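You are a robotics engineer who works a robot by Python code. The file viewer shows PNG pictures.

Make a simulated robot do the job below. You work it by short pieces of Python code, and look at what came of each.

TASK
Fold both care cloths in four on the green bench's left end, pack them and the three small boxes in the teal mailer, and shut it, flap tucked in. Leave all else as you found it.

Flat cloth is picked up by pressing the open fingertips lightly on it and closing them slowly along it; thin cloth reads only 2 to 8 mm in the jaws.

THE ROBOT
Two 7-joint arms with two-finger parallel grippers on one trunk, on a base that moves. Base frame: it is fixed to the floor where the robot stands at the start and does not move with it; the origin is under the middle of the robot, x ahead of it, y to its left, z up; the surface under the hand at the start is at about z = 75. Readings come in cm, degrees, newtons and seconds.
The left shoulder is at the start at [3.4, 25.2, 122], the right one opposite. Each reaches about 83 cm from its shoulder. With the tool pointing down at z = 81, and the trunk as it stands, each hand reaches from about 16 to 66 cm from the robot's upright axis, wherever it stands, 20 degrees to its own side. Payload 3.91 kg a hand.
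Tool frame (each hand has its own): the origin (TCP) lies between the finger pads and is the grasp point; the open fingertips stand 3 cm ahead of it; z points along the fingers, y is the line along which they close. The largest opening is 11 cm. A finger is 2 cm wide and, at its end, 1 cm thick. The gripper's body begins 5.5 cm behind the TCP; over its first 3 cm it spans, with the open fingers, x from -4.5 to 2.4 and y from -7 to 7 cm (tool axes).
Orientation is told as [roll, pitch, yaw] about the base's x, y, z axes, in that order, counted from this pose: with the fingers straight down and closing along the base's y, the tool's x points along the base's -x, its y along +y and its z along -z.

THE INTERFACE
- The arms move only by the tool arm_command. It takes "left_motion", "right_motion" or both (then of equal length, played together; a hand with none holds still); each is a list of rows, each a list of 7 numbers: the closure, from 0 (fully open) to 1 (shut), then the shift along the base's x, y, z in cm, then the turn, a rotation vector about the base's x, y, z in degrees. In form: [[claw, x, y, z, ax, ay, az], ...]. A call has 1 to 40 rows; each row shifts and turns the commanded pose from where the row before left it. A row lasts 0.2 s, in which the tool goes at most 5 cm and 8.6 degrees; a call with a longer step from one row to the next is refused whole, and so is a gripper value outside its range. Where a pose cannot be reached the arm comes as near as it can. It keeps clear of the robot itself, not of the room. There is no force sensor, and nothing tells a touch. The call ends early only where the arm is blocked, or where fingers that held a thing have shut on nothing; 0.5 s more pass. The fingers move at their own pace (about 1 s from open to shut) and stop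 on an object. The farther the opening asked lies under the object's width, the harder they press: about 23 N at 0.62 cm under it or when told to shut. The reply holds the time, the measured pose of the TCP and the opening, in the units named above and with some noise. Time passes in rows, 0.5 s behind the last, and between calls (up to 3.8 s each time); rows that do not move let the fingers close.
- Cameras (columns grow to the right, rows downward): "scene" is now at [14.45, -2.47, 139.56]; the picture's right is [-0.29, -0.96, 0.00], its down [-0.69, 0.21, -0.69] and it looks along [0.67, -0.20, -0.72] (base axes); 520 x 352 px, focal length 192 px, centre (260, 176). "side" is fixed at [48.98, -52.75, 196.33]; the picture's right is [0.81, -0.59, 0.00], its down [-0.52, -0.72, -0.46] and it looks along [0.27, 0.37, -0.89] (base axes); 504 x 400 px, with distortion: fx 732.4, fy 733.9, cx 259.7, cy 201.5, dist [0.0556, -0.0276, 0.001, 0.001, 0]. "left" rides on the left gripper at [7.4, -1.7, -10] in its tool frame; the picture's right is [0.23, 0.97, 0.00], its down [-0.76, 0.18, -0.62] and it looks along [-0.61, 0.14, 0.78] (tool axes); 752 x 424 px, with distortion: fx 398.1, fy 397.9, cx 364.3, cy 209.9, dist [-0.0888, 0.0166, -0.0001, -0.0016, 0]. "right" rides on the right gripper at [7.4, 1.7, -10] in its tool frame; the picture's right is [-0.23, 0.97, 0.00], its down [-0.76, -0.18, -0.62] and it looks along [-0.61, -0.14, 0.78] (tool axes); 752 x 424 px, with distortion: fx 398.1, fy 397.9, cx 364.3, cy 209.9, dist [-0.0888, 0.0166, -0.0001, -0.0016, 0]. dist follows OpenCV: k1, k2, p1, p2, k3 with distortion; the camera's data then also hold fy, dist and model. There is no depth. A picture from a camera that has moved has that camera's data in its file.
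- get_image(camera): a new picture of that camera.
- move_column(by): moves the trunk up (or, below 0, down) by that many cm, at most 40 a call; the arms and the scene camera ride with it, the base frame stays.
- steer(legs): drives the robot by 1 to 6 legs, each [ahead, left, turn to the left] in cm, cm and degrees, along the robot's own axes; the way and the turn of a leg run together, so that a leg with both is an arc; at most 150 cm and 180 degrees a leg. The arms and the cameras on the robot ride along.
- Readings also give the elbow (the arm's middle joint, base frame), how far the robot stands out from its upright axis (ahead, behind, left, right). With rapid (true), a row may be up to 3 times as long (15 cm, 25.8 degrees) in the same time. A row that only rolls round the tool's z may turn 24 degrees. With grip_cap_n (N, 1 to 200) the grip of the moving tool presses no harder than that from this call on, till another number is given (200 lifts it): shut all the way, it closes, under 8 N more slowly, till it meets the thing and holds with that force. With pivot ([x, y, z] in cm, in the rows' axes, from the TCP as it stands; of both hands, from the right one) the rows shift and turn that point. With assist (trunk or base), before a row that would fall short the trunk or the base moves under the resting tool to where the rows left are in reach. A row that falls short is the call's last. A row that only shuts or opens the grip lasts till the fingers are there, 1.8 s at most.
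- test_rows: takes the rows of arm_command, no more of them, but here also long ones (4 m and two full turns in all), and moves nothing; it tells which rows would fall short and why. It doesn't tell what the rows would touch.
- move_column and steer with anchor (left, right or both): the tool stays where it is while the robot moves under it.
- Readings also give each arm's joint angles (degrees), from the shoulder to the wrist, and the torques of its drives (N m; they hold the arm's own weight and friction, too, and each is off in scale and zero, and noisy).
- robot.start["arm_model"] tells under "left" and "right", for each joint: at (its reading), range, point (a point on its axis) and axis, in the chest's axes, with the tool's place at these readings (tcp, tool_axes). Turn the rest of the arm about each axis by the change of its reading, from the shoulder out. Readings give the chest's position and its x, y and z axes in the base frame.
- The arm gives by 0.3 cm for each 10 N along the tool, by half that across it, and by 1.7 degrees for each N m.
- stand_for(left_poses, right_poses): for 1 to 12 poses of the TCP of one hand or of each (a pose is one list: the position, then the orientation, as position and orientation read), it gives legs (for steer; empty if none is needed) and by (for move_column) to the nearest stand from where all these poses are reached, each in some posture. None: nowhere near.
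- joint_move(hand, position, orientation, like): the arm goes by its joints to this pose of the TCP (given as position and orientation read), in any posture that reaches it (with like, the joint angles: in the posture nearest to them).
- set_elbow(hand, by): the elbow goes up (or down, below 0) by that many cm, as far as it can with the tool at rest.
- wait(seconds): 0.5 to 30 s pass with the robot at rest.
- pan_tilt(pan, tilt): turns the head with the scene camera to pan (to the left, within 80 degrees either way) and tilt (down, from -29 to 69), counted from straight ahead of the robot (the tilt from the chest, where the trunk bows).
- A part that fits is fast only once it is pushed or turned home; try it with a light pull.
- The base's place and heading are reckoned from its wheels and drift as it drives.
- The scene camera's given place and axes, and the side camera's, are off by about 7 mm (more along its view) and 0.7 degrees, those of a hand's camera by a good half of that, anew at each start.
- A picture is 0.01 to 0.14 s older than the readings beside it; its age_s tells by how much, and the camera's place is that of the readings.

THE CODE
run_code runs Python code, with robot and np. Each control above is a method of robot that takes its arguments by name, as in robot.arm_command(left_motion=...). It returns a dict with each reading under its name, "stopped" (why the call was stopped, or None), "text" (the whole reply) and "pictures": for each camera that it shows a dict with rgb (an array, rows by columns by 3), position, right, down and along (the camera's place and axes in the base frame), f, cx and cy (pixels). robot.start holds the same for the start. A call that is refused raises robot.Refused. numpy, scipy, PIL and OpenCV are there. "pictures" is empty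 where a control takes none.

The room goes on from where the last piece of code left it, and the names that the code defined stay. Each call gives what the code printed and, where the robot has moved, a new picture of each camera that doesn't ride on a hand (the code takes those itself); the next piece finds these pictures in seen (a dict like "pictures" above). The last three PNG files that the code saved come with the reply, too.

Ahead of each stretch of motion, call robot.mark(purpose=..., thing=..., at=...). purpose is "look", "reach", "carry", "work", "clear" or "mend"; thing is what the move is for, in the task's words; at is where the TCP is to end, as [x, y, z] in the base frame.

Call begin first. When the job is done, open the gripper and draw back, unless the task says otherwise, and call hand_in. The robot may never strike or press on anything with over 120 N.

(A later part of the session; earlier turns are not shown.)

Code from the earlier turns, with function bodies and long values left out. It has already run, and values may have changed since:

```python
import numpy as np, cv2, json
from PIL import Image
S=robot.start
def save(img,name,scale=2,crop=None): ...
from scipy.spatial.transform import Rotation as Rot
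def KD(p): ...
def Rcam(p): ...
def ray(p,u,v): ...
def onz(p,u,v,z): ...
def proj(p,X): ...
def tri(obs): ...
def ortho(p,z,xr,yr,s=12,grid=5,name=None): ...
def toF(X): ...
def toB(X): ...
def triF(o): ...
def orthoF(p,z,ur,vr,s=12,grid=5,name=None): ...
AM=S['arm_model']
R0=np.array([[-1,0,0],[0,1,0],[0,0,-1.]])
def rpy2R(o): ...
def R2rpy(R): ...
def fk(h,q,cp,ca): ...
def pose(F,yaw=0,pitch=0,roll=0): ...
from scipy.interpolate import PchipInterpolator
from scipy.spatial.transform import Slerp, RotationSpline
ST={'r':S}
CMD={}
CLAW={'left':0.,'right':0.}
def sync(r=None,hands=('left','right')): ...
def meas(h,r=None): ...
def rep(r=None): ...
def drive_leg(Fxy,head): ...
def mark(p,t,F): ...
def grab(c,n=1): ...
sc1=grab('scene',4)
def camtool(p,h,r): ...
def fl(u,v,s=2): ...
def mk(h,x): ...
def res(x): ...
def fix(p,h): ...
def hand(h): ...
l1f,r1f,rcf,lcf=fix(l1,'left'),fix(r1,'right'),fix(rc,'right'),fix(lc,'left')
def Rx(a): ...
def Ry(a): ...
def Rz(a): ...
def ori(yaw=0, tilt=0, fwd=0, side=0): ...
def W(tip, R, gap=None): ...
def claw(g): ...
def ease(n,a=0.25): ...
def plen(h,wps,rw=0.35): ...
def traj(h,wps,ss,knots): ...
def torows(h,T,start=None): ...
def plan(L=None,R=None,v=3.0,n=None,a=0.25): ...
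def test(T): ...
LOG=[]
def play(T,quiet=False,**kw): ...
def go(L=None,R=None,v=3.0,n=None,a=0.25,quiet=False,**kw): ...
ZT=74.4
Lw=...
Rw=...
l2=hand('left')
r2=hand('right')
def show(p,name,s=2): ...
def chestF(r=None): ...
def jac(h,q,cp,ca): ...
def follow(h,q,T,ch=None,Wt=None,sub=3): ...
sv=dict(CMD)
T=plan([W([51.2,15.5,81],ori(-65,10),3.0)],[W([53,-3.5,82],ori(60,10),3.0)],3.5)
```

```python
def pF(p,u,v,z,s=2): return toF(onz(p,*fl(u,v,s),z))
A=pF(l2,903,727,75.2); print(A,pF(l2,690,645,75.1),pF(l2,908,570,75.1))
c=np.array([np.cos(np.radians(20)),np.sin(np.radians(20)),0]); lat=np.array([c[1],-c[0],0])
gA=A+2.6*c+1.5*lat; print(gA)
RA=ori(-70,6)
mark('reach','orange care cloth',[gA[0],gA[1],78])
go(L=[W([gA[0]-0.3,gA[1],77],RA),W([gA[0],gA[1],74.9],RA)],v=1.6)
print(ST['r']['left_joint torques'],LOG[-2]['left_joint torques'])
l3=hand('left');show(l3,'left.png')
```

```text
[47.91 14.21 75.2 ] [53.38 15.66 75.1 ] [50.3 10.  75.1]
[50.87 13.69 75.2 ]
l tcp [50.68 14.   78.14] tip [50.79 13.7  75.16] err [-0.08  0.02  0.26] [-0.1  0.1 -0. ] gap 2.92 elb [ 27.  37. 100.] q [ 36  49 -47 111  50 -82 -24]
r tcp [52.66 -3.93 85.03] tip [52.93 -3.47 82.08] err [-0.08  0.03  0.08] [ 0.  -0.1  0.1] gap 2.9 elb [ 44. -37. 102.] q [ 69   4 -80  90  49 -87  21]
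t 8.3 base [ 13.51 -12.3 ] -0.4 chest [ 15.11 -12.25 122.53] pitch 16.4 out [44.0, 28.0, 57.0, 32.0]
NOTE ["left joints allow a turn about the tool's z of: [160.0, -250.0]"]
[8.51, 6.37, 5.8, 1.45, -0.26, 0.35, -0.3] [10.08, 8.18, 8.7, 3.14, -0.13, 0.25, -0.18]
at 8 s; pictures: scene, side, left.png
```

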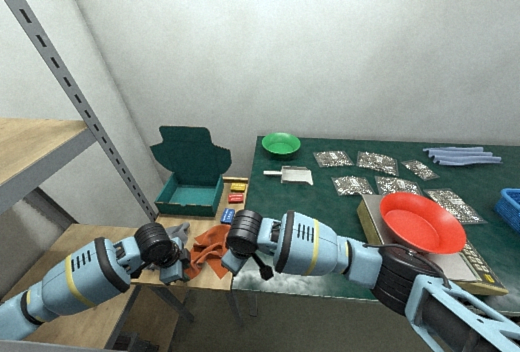

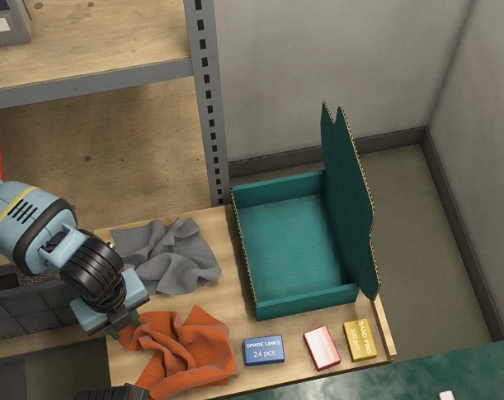

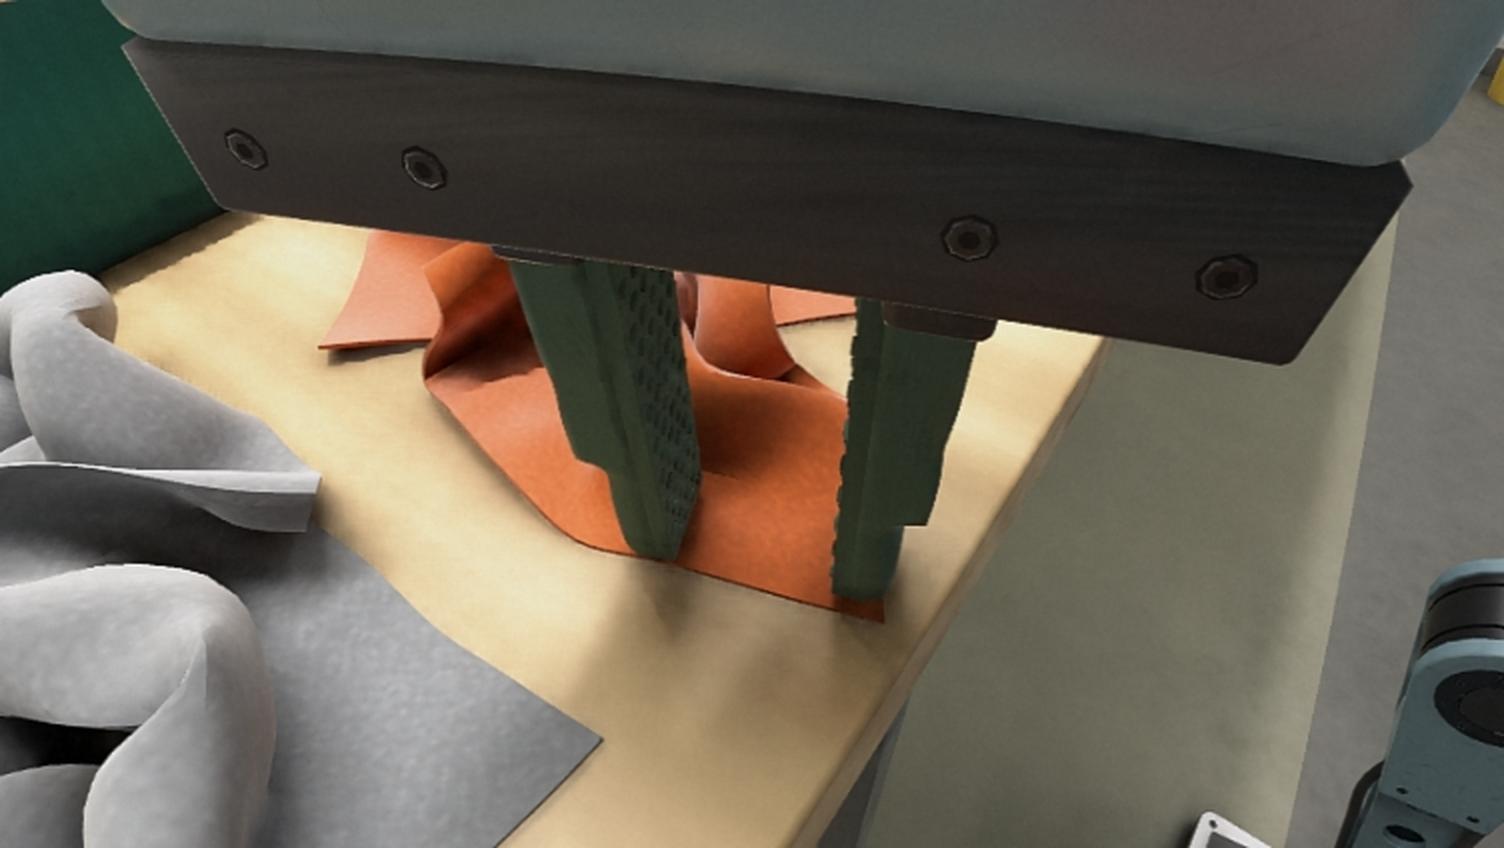

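```python
def grip(gaps,step=0.5,hold=1,dz=0.0,**kw):
    n=max(int(np.ceil(abs((1-CLAW[h])*11-g)/step-1e-6)) for h,g in gaps.items()); n=max(n,1)
    T={}
    for h,g in gaps.items():
        p,R=CMD[h]; T[h]=[(p+np.array([0,0,dz*min(1,(i+1)/n)]),R,CLAW[h]+(claw(g)-CLAW[h])*min(1,(i+1)/n)) for i in range(n+hold)]
    return play(T,**kw)
mark('work','orange care cloth',CMD['left'][0])
grip({'left':0})
l3=hand('left');show(l3,'left.png'); r3=hand('right');show(r3,'right.png')
```

```text
l tcp [50.75 13.93 78.13] tip [50.87 13.64 75.15] err [-0.01 -0.05  0.25] [ 0.1 -0.2 -0.2] gap 0.23 elb [ 27.  36. 100.] q [ 36  49 -47 111  49 -82 -24]
r tcp [52.68 -3.92 85.03] tip [52.95 -3.46 82.08] err [-0.06  0.03  0.08] [ 0.  -0.1  0.1] gap 2.9 elb [ 44. -37. 102.] q [ 69   4 -80  90  49 -87  21]
t 11.1 base [ 13.51 -12.3 ] -0.4 chest [ 15.14 -12.24 122.52] pitch 16.5 out [44.0, 28.0, 57.0, 32.0]
NOTE ["left joints allow a turn about the tool's z of: [160.0, -250.0]"]
at 11 s; pictures: scene, side, left.png, right.png
```

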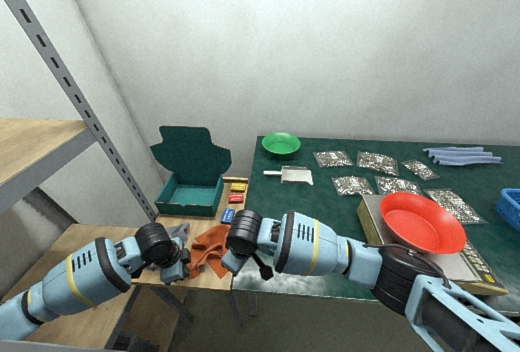

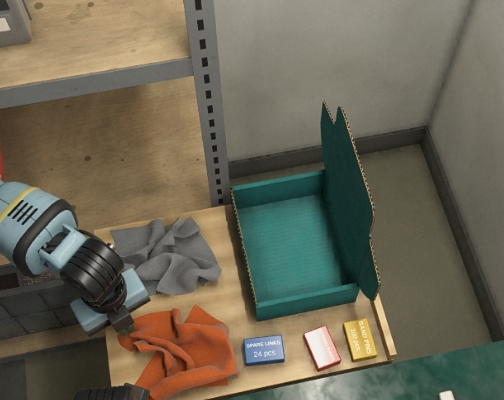

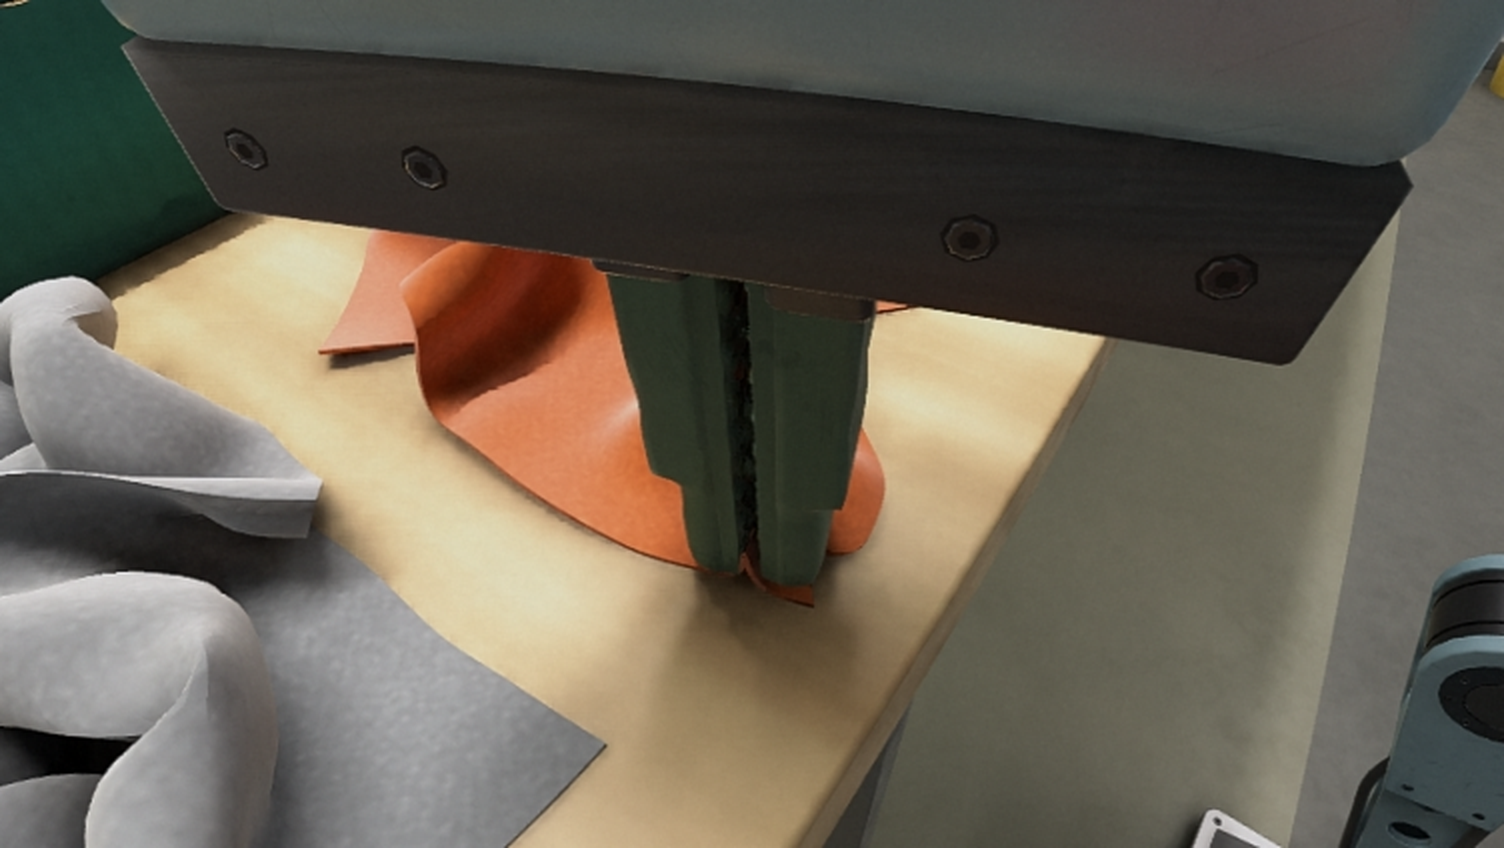

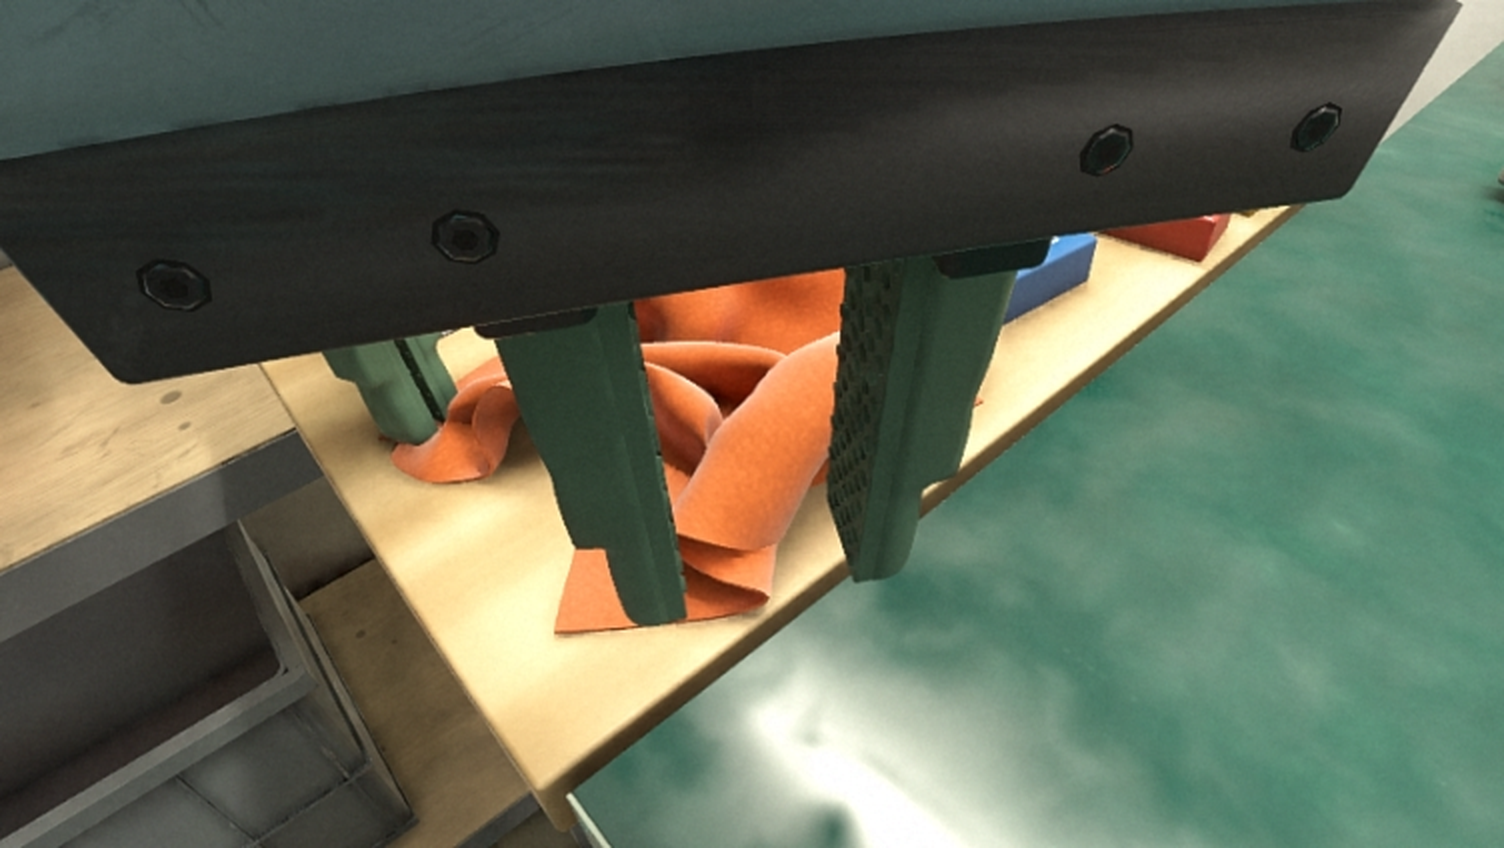

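```python
print('lip',triF([(r2,*fl(775,545)),(rcf,845/2,297/2)]),triF([(r2,*fl(677,530)),(rcf,921/2,264/2)]),triF([(r2,*fl(767,597)),(rcf,826/2,263/2)]))
B=pF(r3,555,633,75.1); print(B)
c=np.array([np.cos(np.radians(-36)),np.sin(np.radians(-36)),0]); lat=np.array([-c[1],c[0],0])
gB=B+2.35*c+1.5*lat; print(gB)
RB=ori(54,7)
def at(g,z): return [g[0],g[1],z]
Lw=[W([50.7,14.8,76.5],ori(-80,10)),W([50.7,16.3,77],ori(-90,14)),W([50.7,16.5,77],ori(-90,14))]
Rw=[W(at(gB-1.8*c,79),RB,2.6),W(at(gB-1.3*c,76.1),RB),W(at(gB,75.7),RB)]
T=plan(Lw,Rw,v=1.5); test(T)
def elb(T):
    for h in T:
        o=follow(h,ST['r'][h+'_joint angles'],T[h]); idx=np.unique(np.linspace(0,len(o)-1,7).round().astype(int))
        for i in idx: print(h[0],i,'elb',o[i][1][3].round(0),'wr',o[i][1][5].round(0),'q',o[i][0].round(0),'e',round(o[i][2],2))
elb(T)
mark('reach','orange care cloth',at(gB,78))
play(T)
r3=hand('right');show(r3,'right.png')
```

```text
lip (array([56.76,  0.59, 75.53]), [0.11, 0.11]) (array([54.99,  3.03, 75.51]), [0.2, 0.2]) (array([55.57, -0.42, 75.24]), [0.04, 0.04])
[50.67  2.83 75.1 ]
[53.46  2.66 75.1 ]
test 11 rows: every row is in reach
l 0 elb [ 27.  36. 100.] wr [50. 16. 97.] q [ 36.  49. -47. 111.  50. -81. -25.] e 0.0
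l 2 elb [ 27.  37. 101.] wr [50. 17. 97.] q [ 36.  50. -47. 111.  52. -80. -28.] e 0.0
l 3 elb [ 27.  37. 101.] wr [50. 17. 98.] q [ 36.  51. -46. 112.  53. -80. -30.] e 0.0
l 5 elb [ 27.  38. 102.] wr [50. 18. 98.] q [ 36.  53. -46. 112.  56. -78. -35.] e 0.0
l 7 elb [ 26.  39. 103.] wr [50. 20. 98.] q [ 36.  56. -45. 111.  61. -75. -45.] e 0.0
l 8 elb [ 26.  40. 104.] wr [51. 22. 98.] q [ 36.  57. -45. 110.  64. -74. -51.] e 0.0
l 10 elb [ 26.  40. 104.] wr [51. 22. 98.] q [ 36.  57. -45. 110.  65. -74. -52.] e 0.0
r 0 elb [ 44. -36. 102.] wr [ 51.  -6. 104.] q [ 69.   2. -80.  89.  49. -87.  21.] e 0.0
r 2 elb [ 43. -32. 102.] wr [ 51.  -2. 103.] q [ 69.  -4. -81.  82.  48. -87.  23.] e 0.0
r 3 elb [ 43. -31. 102.] wr [ 50.  -1. 103.] q [ 69.  -7. -81.  78.  47. -86.  24.] e 0.0
r 5 elb [ 42. -28. 102.] wr [ 50.   1. 101.] q [ 68. -11. -82.  72.  46. -85.  25.] e 0.0
r 7 elb [ 42. -28. 102.] wr [51.  1. 99.] q [ 67. -12. -83.  68.  45. -82.  24.] e 0.0
r 8 elb [ 42. -28. 101.] wr [51.  1. 98.] q [ 66. -12. -83.  67.  45. -81.  23.] e 0.0
r 10 elb [ 42. -28. 102.] wr [52.  0. 98.] q [ 66. -11. -83.  65.  46. -80.  21.] e 0.0
l tcp [50.68 17.22 79.94] tip [50.67 16.49 77.03] err [-0.02 -0.01  0.03] [ 0.   0.2 -0.1] gap 0.23 elb [ 26.  40. 104.] q [ 36  57 -44 110  65 -74 -52]
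r tcp [53.23  2.43 78.71] tip [53.44  2.71 75.73] err [-0.01  0.06  0.03] [-0.2  0.1 -0.1] gap 2.58 elb [ 41. -28. 101.] q [ 66 -11 -82  65  45 -80  21]
t 13.8 base [ 13.51 -12.3 ] -0.4 chest [ 15.17 -12.21 122.52] pitch 16.5 out [45.0, 28.0, 60.0, 32.0]
NOTE ["left joints allow a turn about the tool's z of: [120.0, -260.0]", "right joints allow a turn about the tool's z of: [90.0, -200.0]"]
at 14 s; pictures: scene, side, right.png
```

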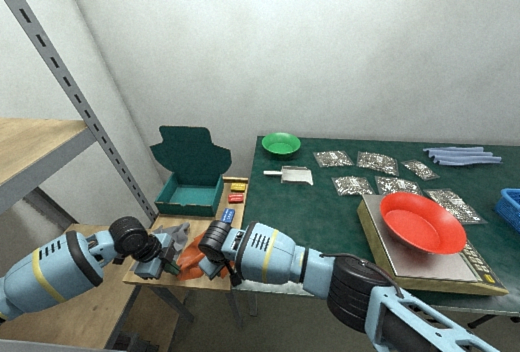

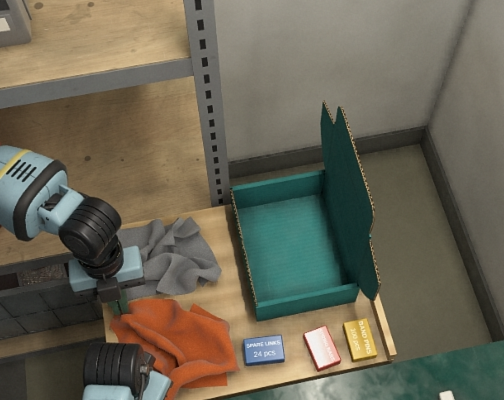

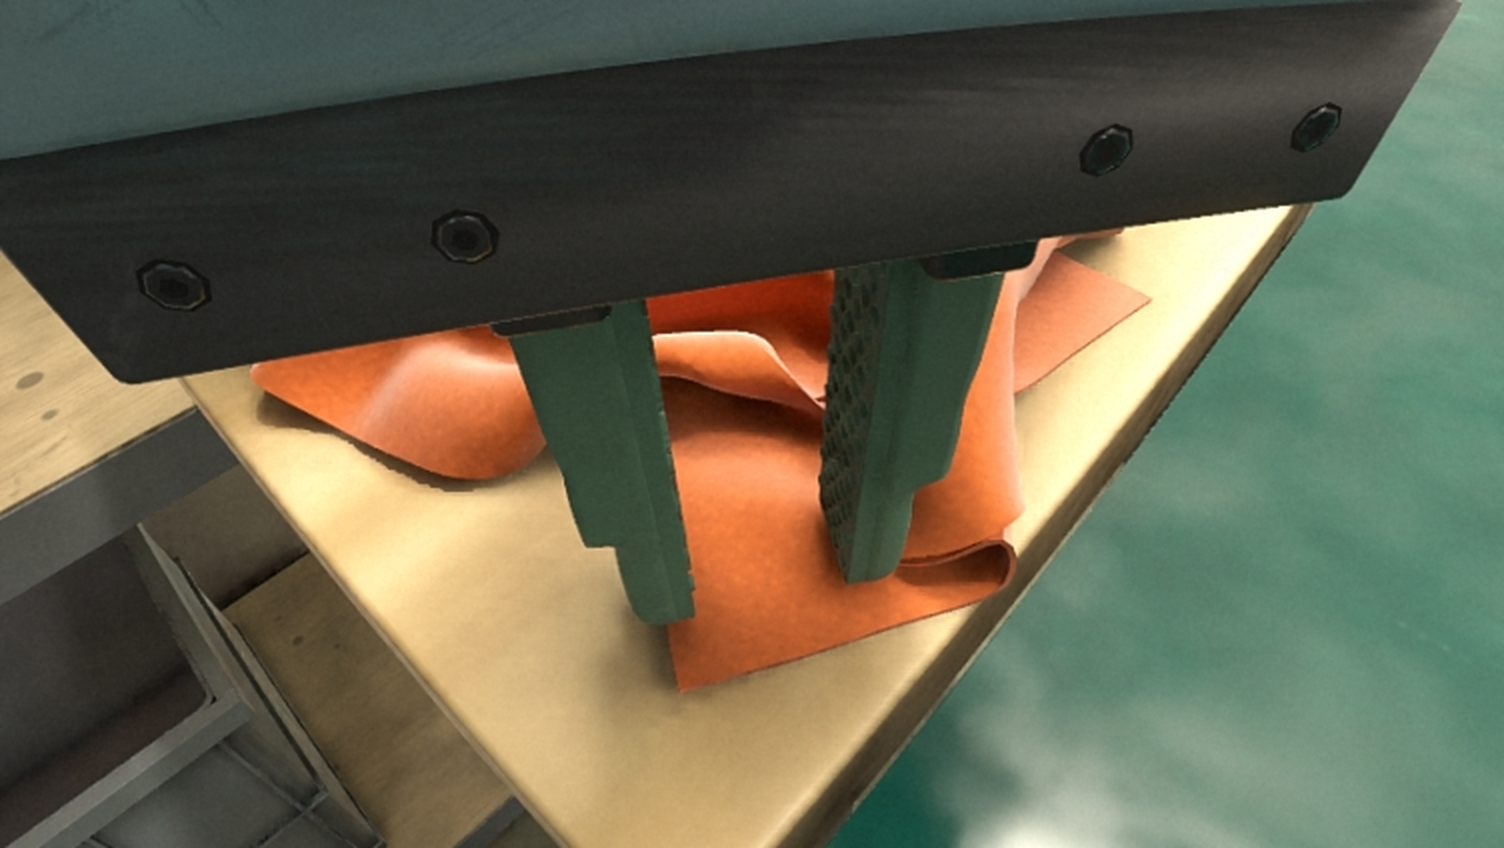

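```python
B2=pF(r3,680,692,75.1); e1=pF(r3,1000,592,75.1); e2=pF(r3,668,630,75.1); print(B2,e1,e2,(B2-gB)@c,(B2-gB)@lat)
gB2=B2+2.3*c+1.55*lat; print(gB2)
go(R=[W(at(gB2,75.4),RB),W(at(gB2,74.95),RB)],n=4)
r3=hand('right');show(r3,'right.png')
```

```text
[50.8   2.13 75.1 ] [55.99 -0.95 75.1 ] [51.5   3.15 75.1 ] -1.8332561230802185 -1.9912296380021033
[53.57  2.03 75.1 ]
l tcp [50.64 17.19 79.96] tip [50.62 16.47 77.05] err [-0.06 -0.04  0.05] [ 0.1  0.2 -0.1] gap 0.23 elb [ 26.  40. 104.] q [ 36  57 -45 109  65 -74 -52]
r tcp [53.29  1.92 78.46] tip [53.51  2.21 75.48] err [-0.07  0.18  0.53] [-0.1 -0.2  0.1] gap 2.56 elb [ 42. -29. 102.] q [ 66 -10 -83  66  46 -79  21]
t 14.8 base [ 13.51 -12.3 ] -0.4 chest [ 15.05 -12.25 122.57] pitch 16.4 out [45.0, 28.0, 60.0, 32.0]
NOTE ["right joints allow a turn about the tool's z of: [100.0, -200.0]"]
at 15 s; pictures: scene, side, right.png
```

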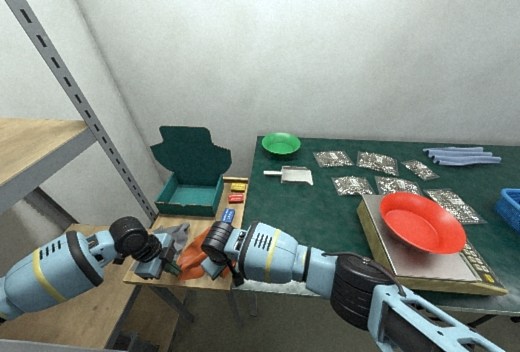

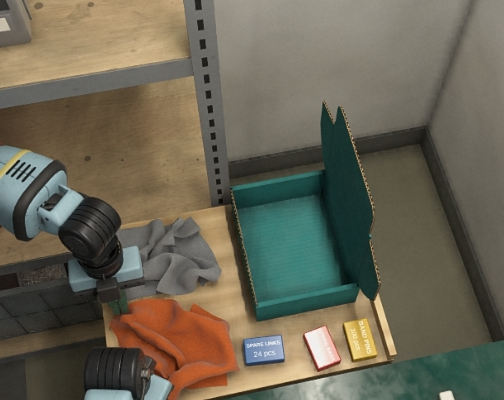

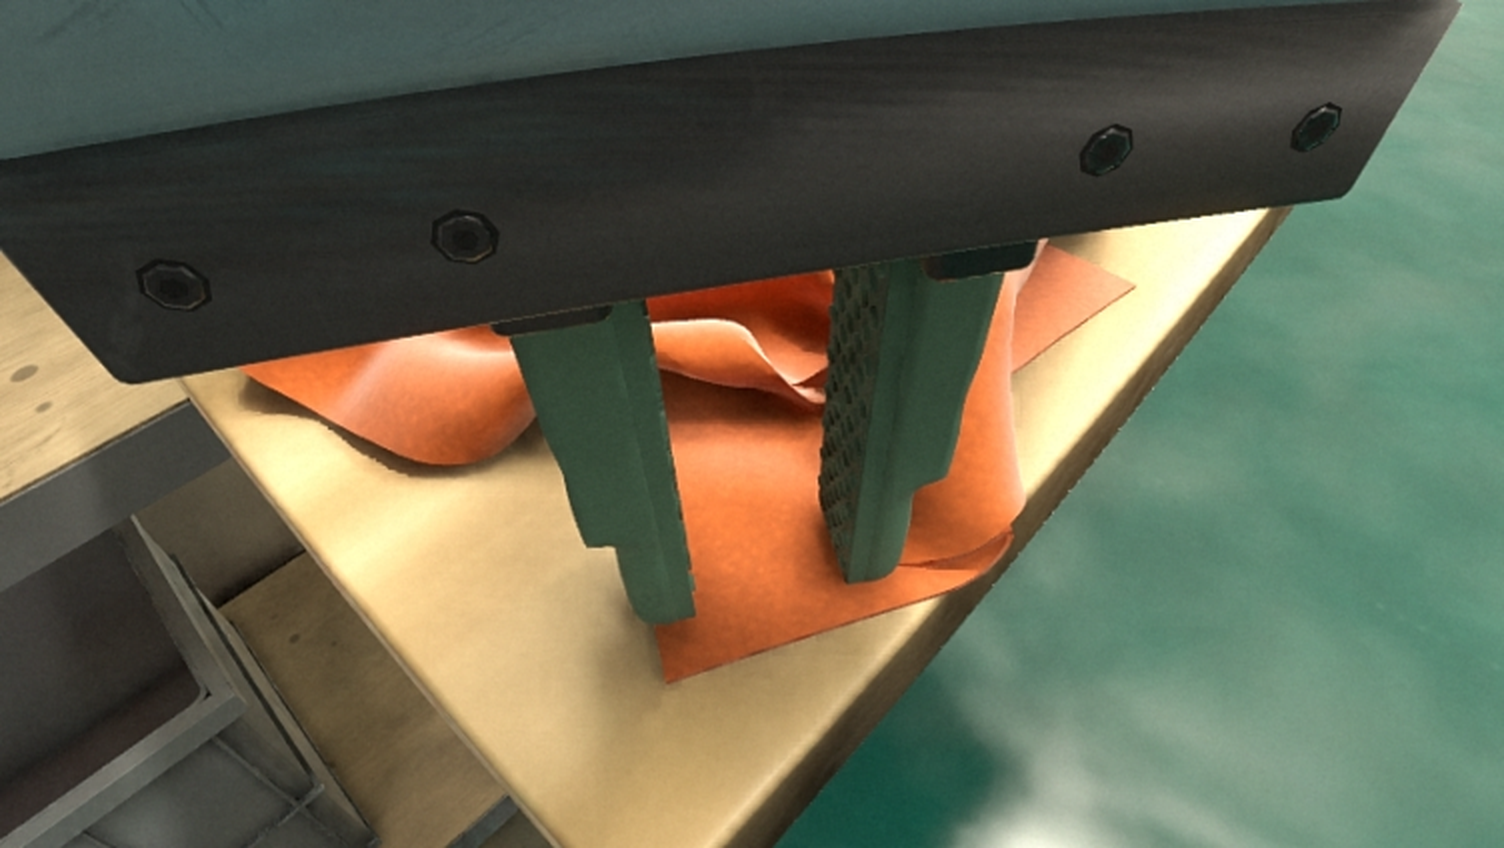

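```python
mark('work','orange care cloth',CMD['right'][0])
grip({'right':0},dz=0.25)
r3=hand('right');show(r3,'right.png')
```

```text
l tcp [50.67 17.19 79.96] tip [50.66 16.47 77.05] err [-0.03 -0.04  0.05] [ 0.1  0.2 -0.1] gap 0.23 elb [ 26.  40. 104.] q [ 36  57 -45 110  65 -74 -52]
r tcp [53.35  1.82 78.48] tip [53.58  2.13 75.5 ] err [-0.01  0.09  0.3 ] [ 0.1 -0.3 -0. ] gap 0.19 elb [ 42. -29. 101.] q [ 66 -10 -83  66  46 -79  21]
t 17.6 base [ 13.51 -12.3 ] -0.4 chest [ 15.1  -12.24 122.56] pitch 16.4 out [45.0, 28.0, 60.0, 32.0]
NOTE ["right joints allow a turn about the tool's z of: [100.0, -200.0]"]
at 18 s; pictures: scene, side, right.png
```

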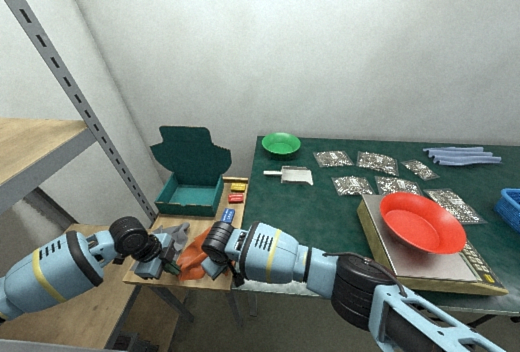

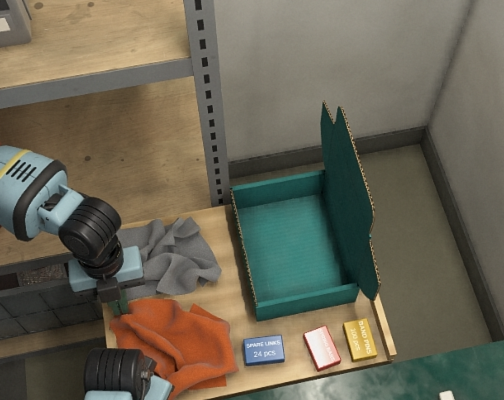

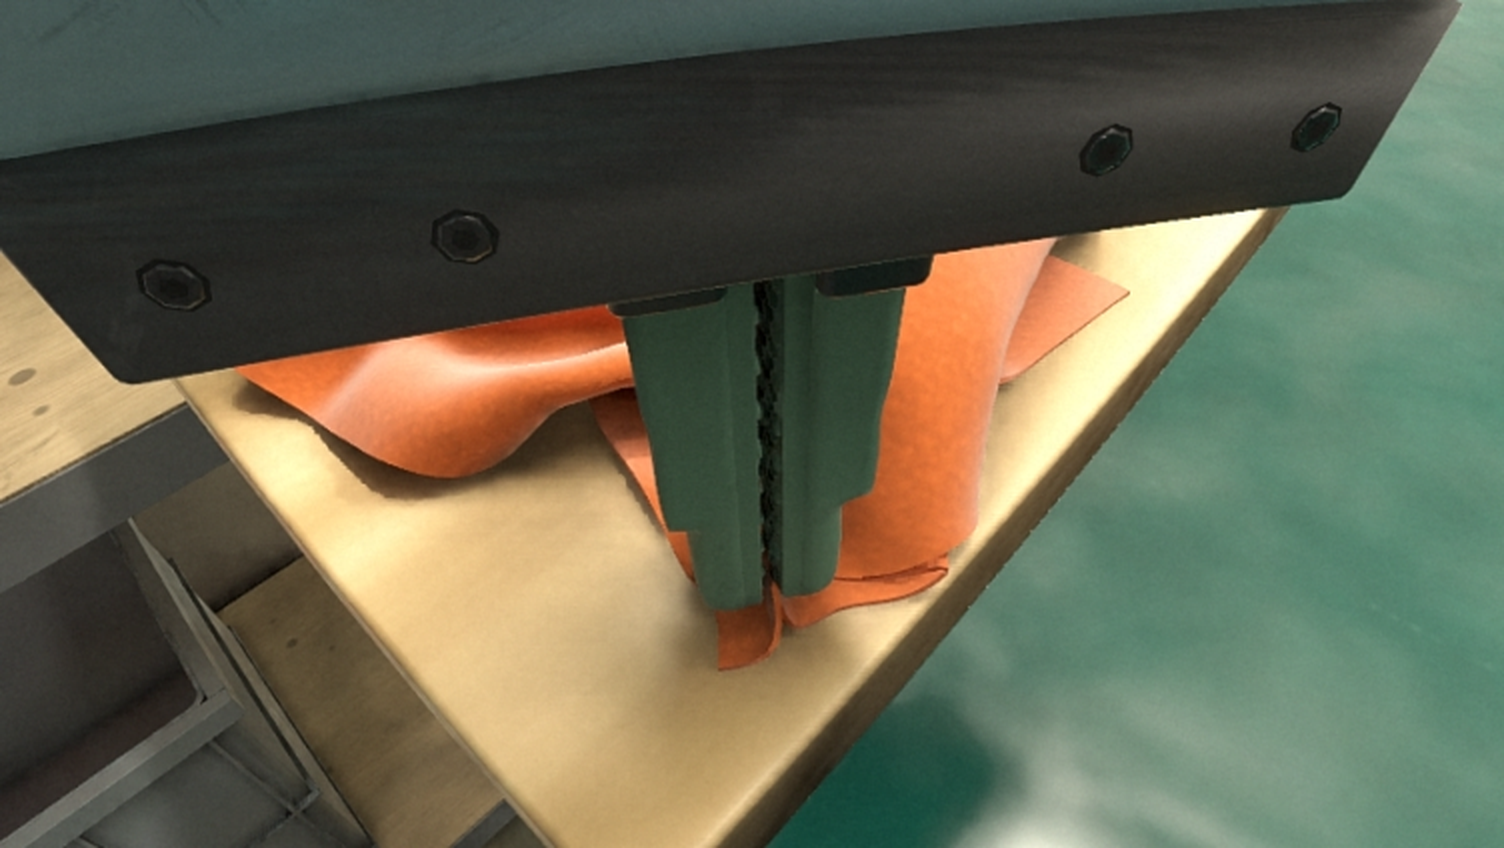

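```python
Lw=[W([51,9,80],ori(-90,10,0)),W([56,0,88],ori(-90,8,10)),W([63,-6,98],ori(-90,8,24)),W([66,-7.5,103],ori(-90,8,28))]
Rw=[W([52.3,-7,80.3],ori(75,8,0)),W([56.8,-18,88.3],ori(90,8,10)),W([63.8,-25,98.3],ori(90,8,24)),W([66.8,-26.5,103.3],ori(90,8,28))]
T=plan(Lw,Rw,v=2.5); test(T); elb(T)
```

```text
test 23 rows: every row is in reach
l 0 elb [ 26.  39. 104.] wr [51. 21. 98.] q [ 36.  57. -45. 110.  64. -74. -51.] e 0.0
l 4 elb [ 28.  37. 102.] wr [ 51.  16. 100.] q [ 40.  51. -47. 113.  59. -82. -43.] e 0.0
l 7 elb [ 31.  34. 101.] wr [ 51.  10. 103.] q [ 45.  44. -50. 117.  54. -89. -35.] e 0.0
l 11 elb [ 37.  29. 100.] wr [ 52.   4. 109.] q [ 54.  34. -52. 118.  49. -98. -28.] e 0.0
l 15 elb [ 41.  25. 102.] wr [ 53.  -1. 114.] q [  63.   25.  -54.  116.   44. -102.  -26.] e 0.0
l 18 elb [ 44.  22. 105.] wr [ 55.  -3. 119.] q [  71.   20.  -53.  112.   41. -103.  -26.] e 0.0
l 22 elb [ 46.  21. 107.] wr [ 56.  -4. 122.] q [  76.   18.  -53.  109.   41. -104.  -28.] e 0.0
r 0 elb [ 42. -30. 101.] wr [52. -1. 97.] q [ 66.  -9. -83.  68.  46. -79.  20.] e 0.0
r 4 elb [ 43. -36. 102.] wr [ 51.  -6. 100.] q [ 68.   3. -83.  85.  50. -83.  12.] e 0.0
r 7 elb [ 44. -43. 104.] wr [ 51. -13. 104.] q [ 72.  14. -83.  99.  54. -85.   3.] e 0.0
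r 11 elb [ 44. -50. 108.] wr [ 53. -20. 109.] q [ 78.  26. -81. 109.  57. -85. -10.] e 0.0
r 15 elb [ 44. -55. 112.] wr [ 54. -26. 115.] q [ 84.  35. -77. 115.  58. -85. -16.] e 0.0
r 18 elb [ 43. -56. 114.] wr [ 55. -28. 119.] q [ 89.  39. -73. 115.  58. -84. -21.] e 0.0
r 22 elb [ 43. -57. 116.] wr [ 57. -30. 123.] q [ 92.  40. -71. 113.  60. -85. -24.] e 0.0
at 18 s; pictures: scene, side
```

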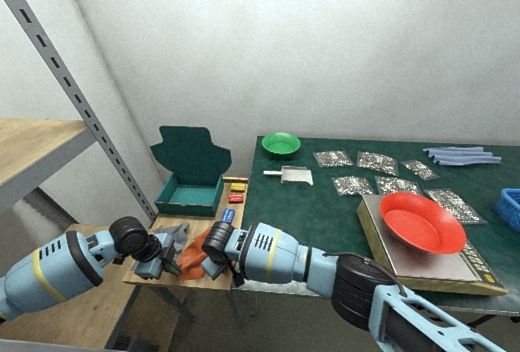

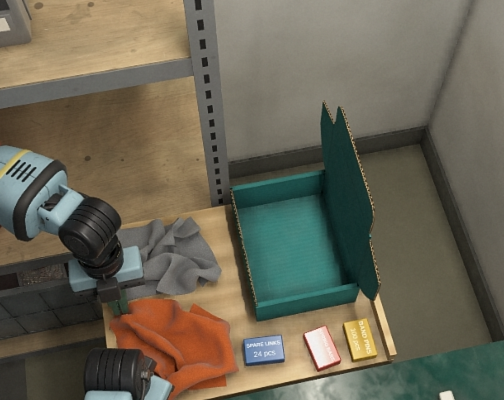

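```python
Lw=[W([51,9,80],ori(-90,10,0)),W([56,0,88],ori(-90,8,13)),W([63,-6,98],ori(-90,8,27)),W([66,-7.5,103],ori(-90,8,32))]
Rw=[W([52.3,-7,80.3],ori(75,8,0)),W([56.8,-18,88.3],ori(90,8,13)),W([63.8,-25,98.3],ori(90,8,27)),W([66.8,-26.5,103.3],ori(90,8,32))]
mark('carry','orange care cloth',[64.5,-7.2,105.5])
go(Lw,Rw,v=2.5)
l3=hand('left');show(l3,'left.png'); r3=hand('right');show(r3,'right.png'); s3=grab('scene',3); save(s3['rgb'],'scene.png',5,(170,90,410,310))
```

```text
l tcp [ 64.36  -7.1  105.52] tip [ 65.92  -7.51 102.99] err [-0.07 -0.01  0.  ] [-0.   0.3  0.1] gap 0.23 elb [ 46.  21. 106.] q [  74   18  -53  111   37 -104  -27]
r tcp [ 65.21 -26.8  105.89] tip [ 66.8  -26.4  103.37] err [-0.01  0.12  0.07] [-0.3 -0.2 -0.2] gap 0.19 elb [ 43. -57. 116.] q [ 92  41 -72 116  56 -84 -21]
t 22.7 base [ 13.51 -12.3 ] -0.4 chest [ 15.19 -12.21 122.49] pitch 16.5 out [54.0, 28.0, 40.0, 52.0]
NOTE ["left joints allow a turn about the tool's z of: [170.0, -230.0]", "right joints allow a turn about the tool's z of: [230.0, -160.0]"]
at 24 s; pictures: scene, side, left.png, right.png, scene.png
```

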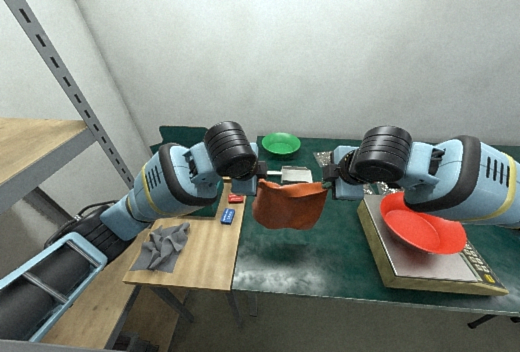

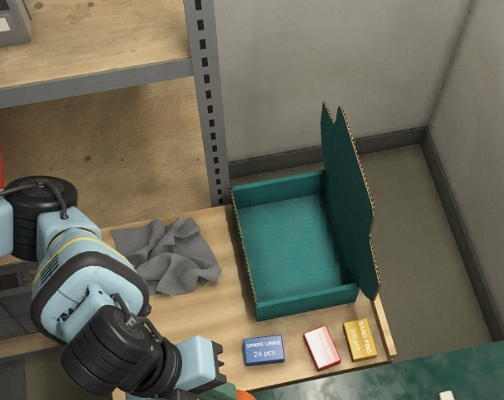

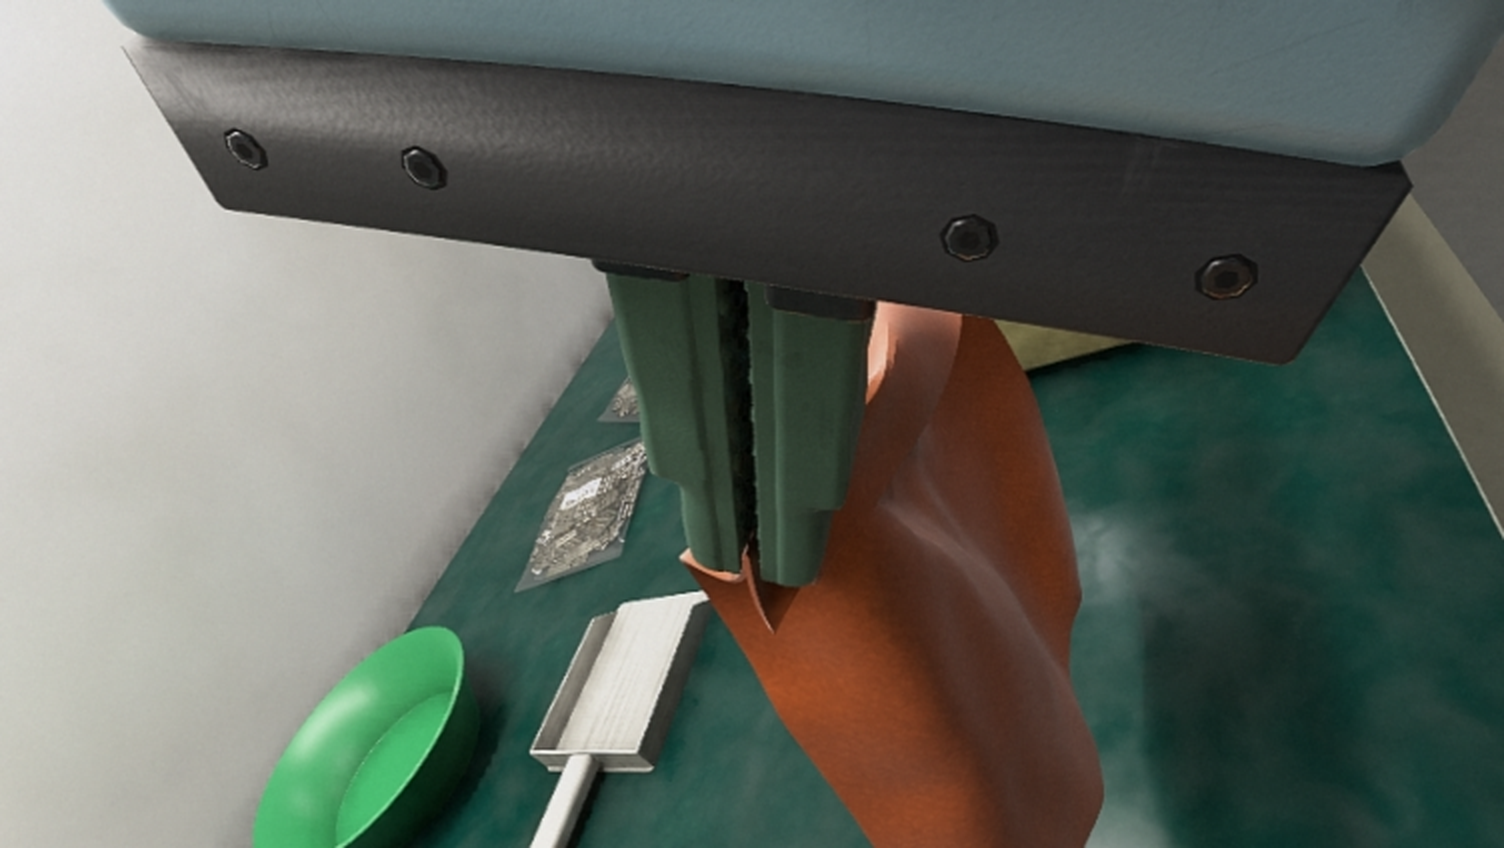

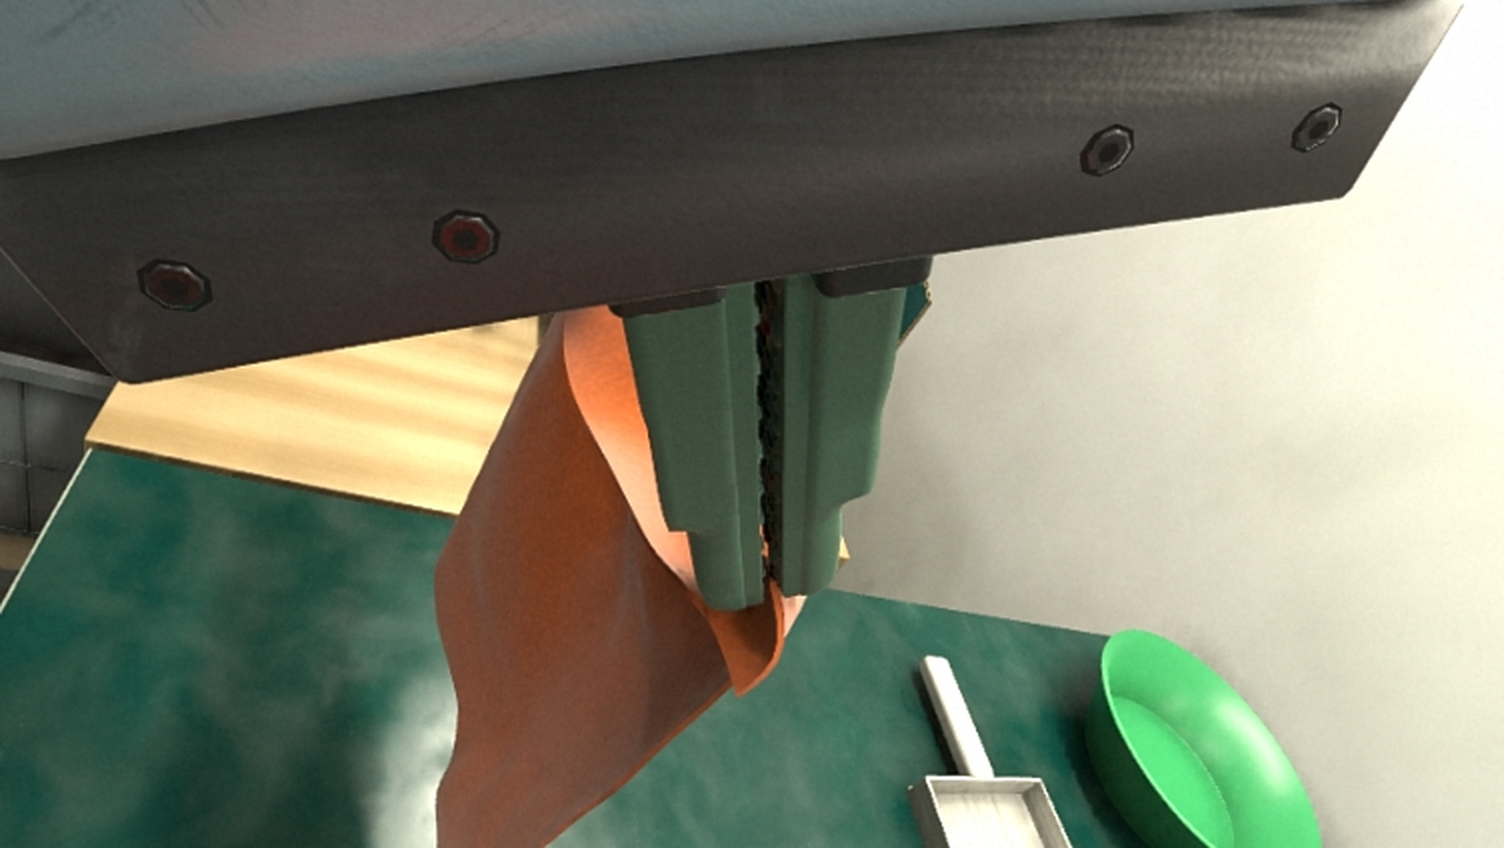

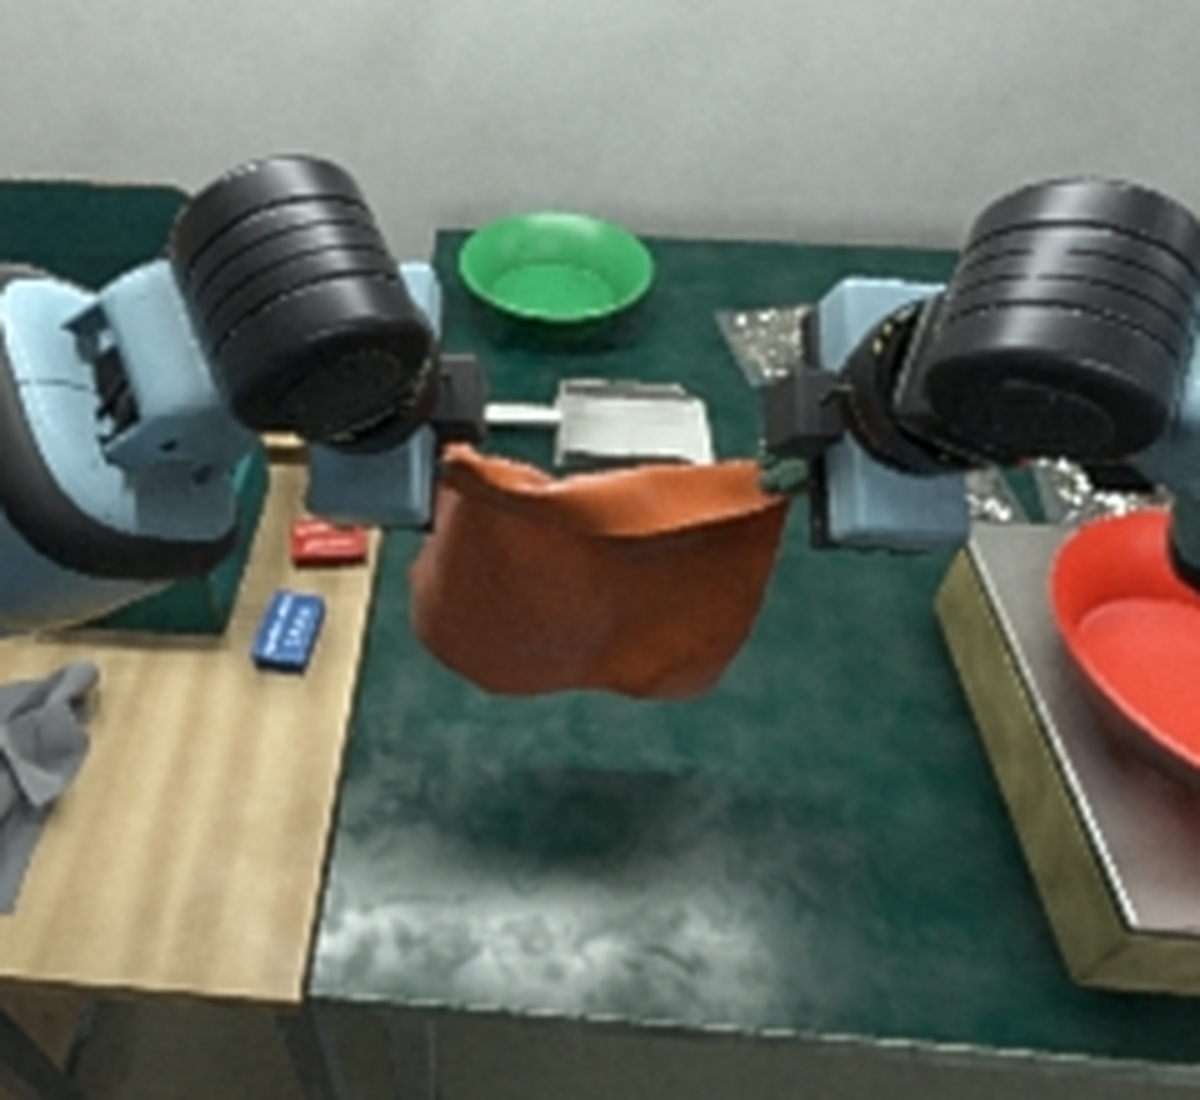

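```python
def rect(p,o,ex,ey,xr,yr,s=20,grid=5,name=None):
    # plane o + x*ex + y*ey in F coords ; image right = +x, up = +y
    xs=np.arange(xr[0],xr[1],1/s); ys=np.arange(yr[1],yr[0],-1/s); Xg,Yg=np.meshgrid(xs,ys)
    P=np.array(o,float)+Xg.reshape(-1,1)*np.array(ex,float)+Yg.reshape(-1,1)*np.array(ey,float)
    uv=proj(p,toB(P)).astype(np.float32)
    im=np.ascontiguousarray(cv2.remap(np.array(p['rgb']),uv[:,0].reshape(Xg.shape),uv[:,1].reshape(Xg.shape),cv2.INTER_CUBIC)); ov=im.copy()
    for x in np.arange(np.ceil(xr[0]/grid)*grid,xr[1],grid):
        c=int((x-xr[0])*s); cv2.line(ov,(c,0),(c,im.shape[0]),(255,255,255),1)
        for I in(im,ov): cv2.putText(I,'%g'%x,(c+2,12),0,0.45,(255,255,0),1)
    for y in np.arange(np.ceil(yr[0]/grid)*grid,yr[1],grid):
        r=int((yr[1]-y)*s); cv2.line(ov,(0,r),(im.shape[1],r),(255,255,255),1)
        for I in(im,ov): cv2.putText(I,'%g'%y,(2,r-2),0,0.45,(255,255,0),1)
    im=cv2.addWeighted(im,0.75,ov,0.25,0)
    if name: Image.fromarray(im).save(name)
    return im
a=rect(s3,[66,0,0],[0,-1,0],[0,0,1],(-5,40),(68,112),22,5,'o1.png')
s4=grab('side'); save(s4['rgb'],'side.png',6,(140,330,320,400))
```

```text
at 24 s; pictures: o1.png, side.png
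```

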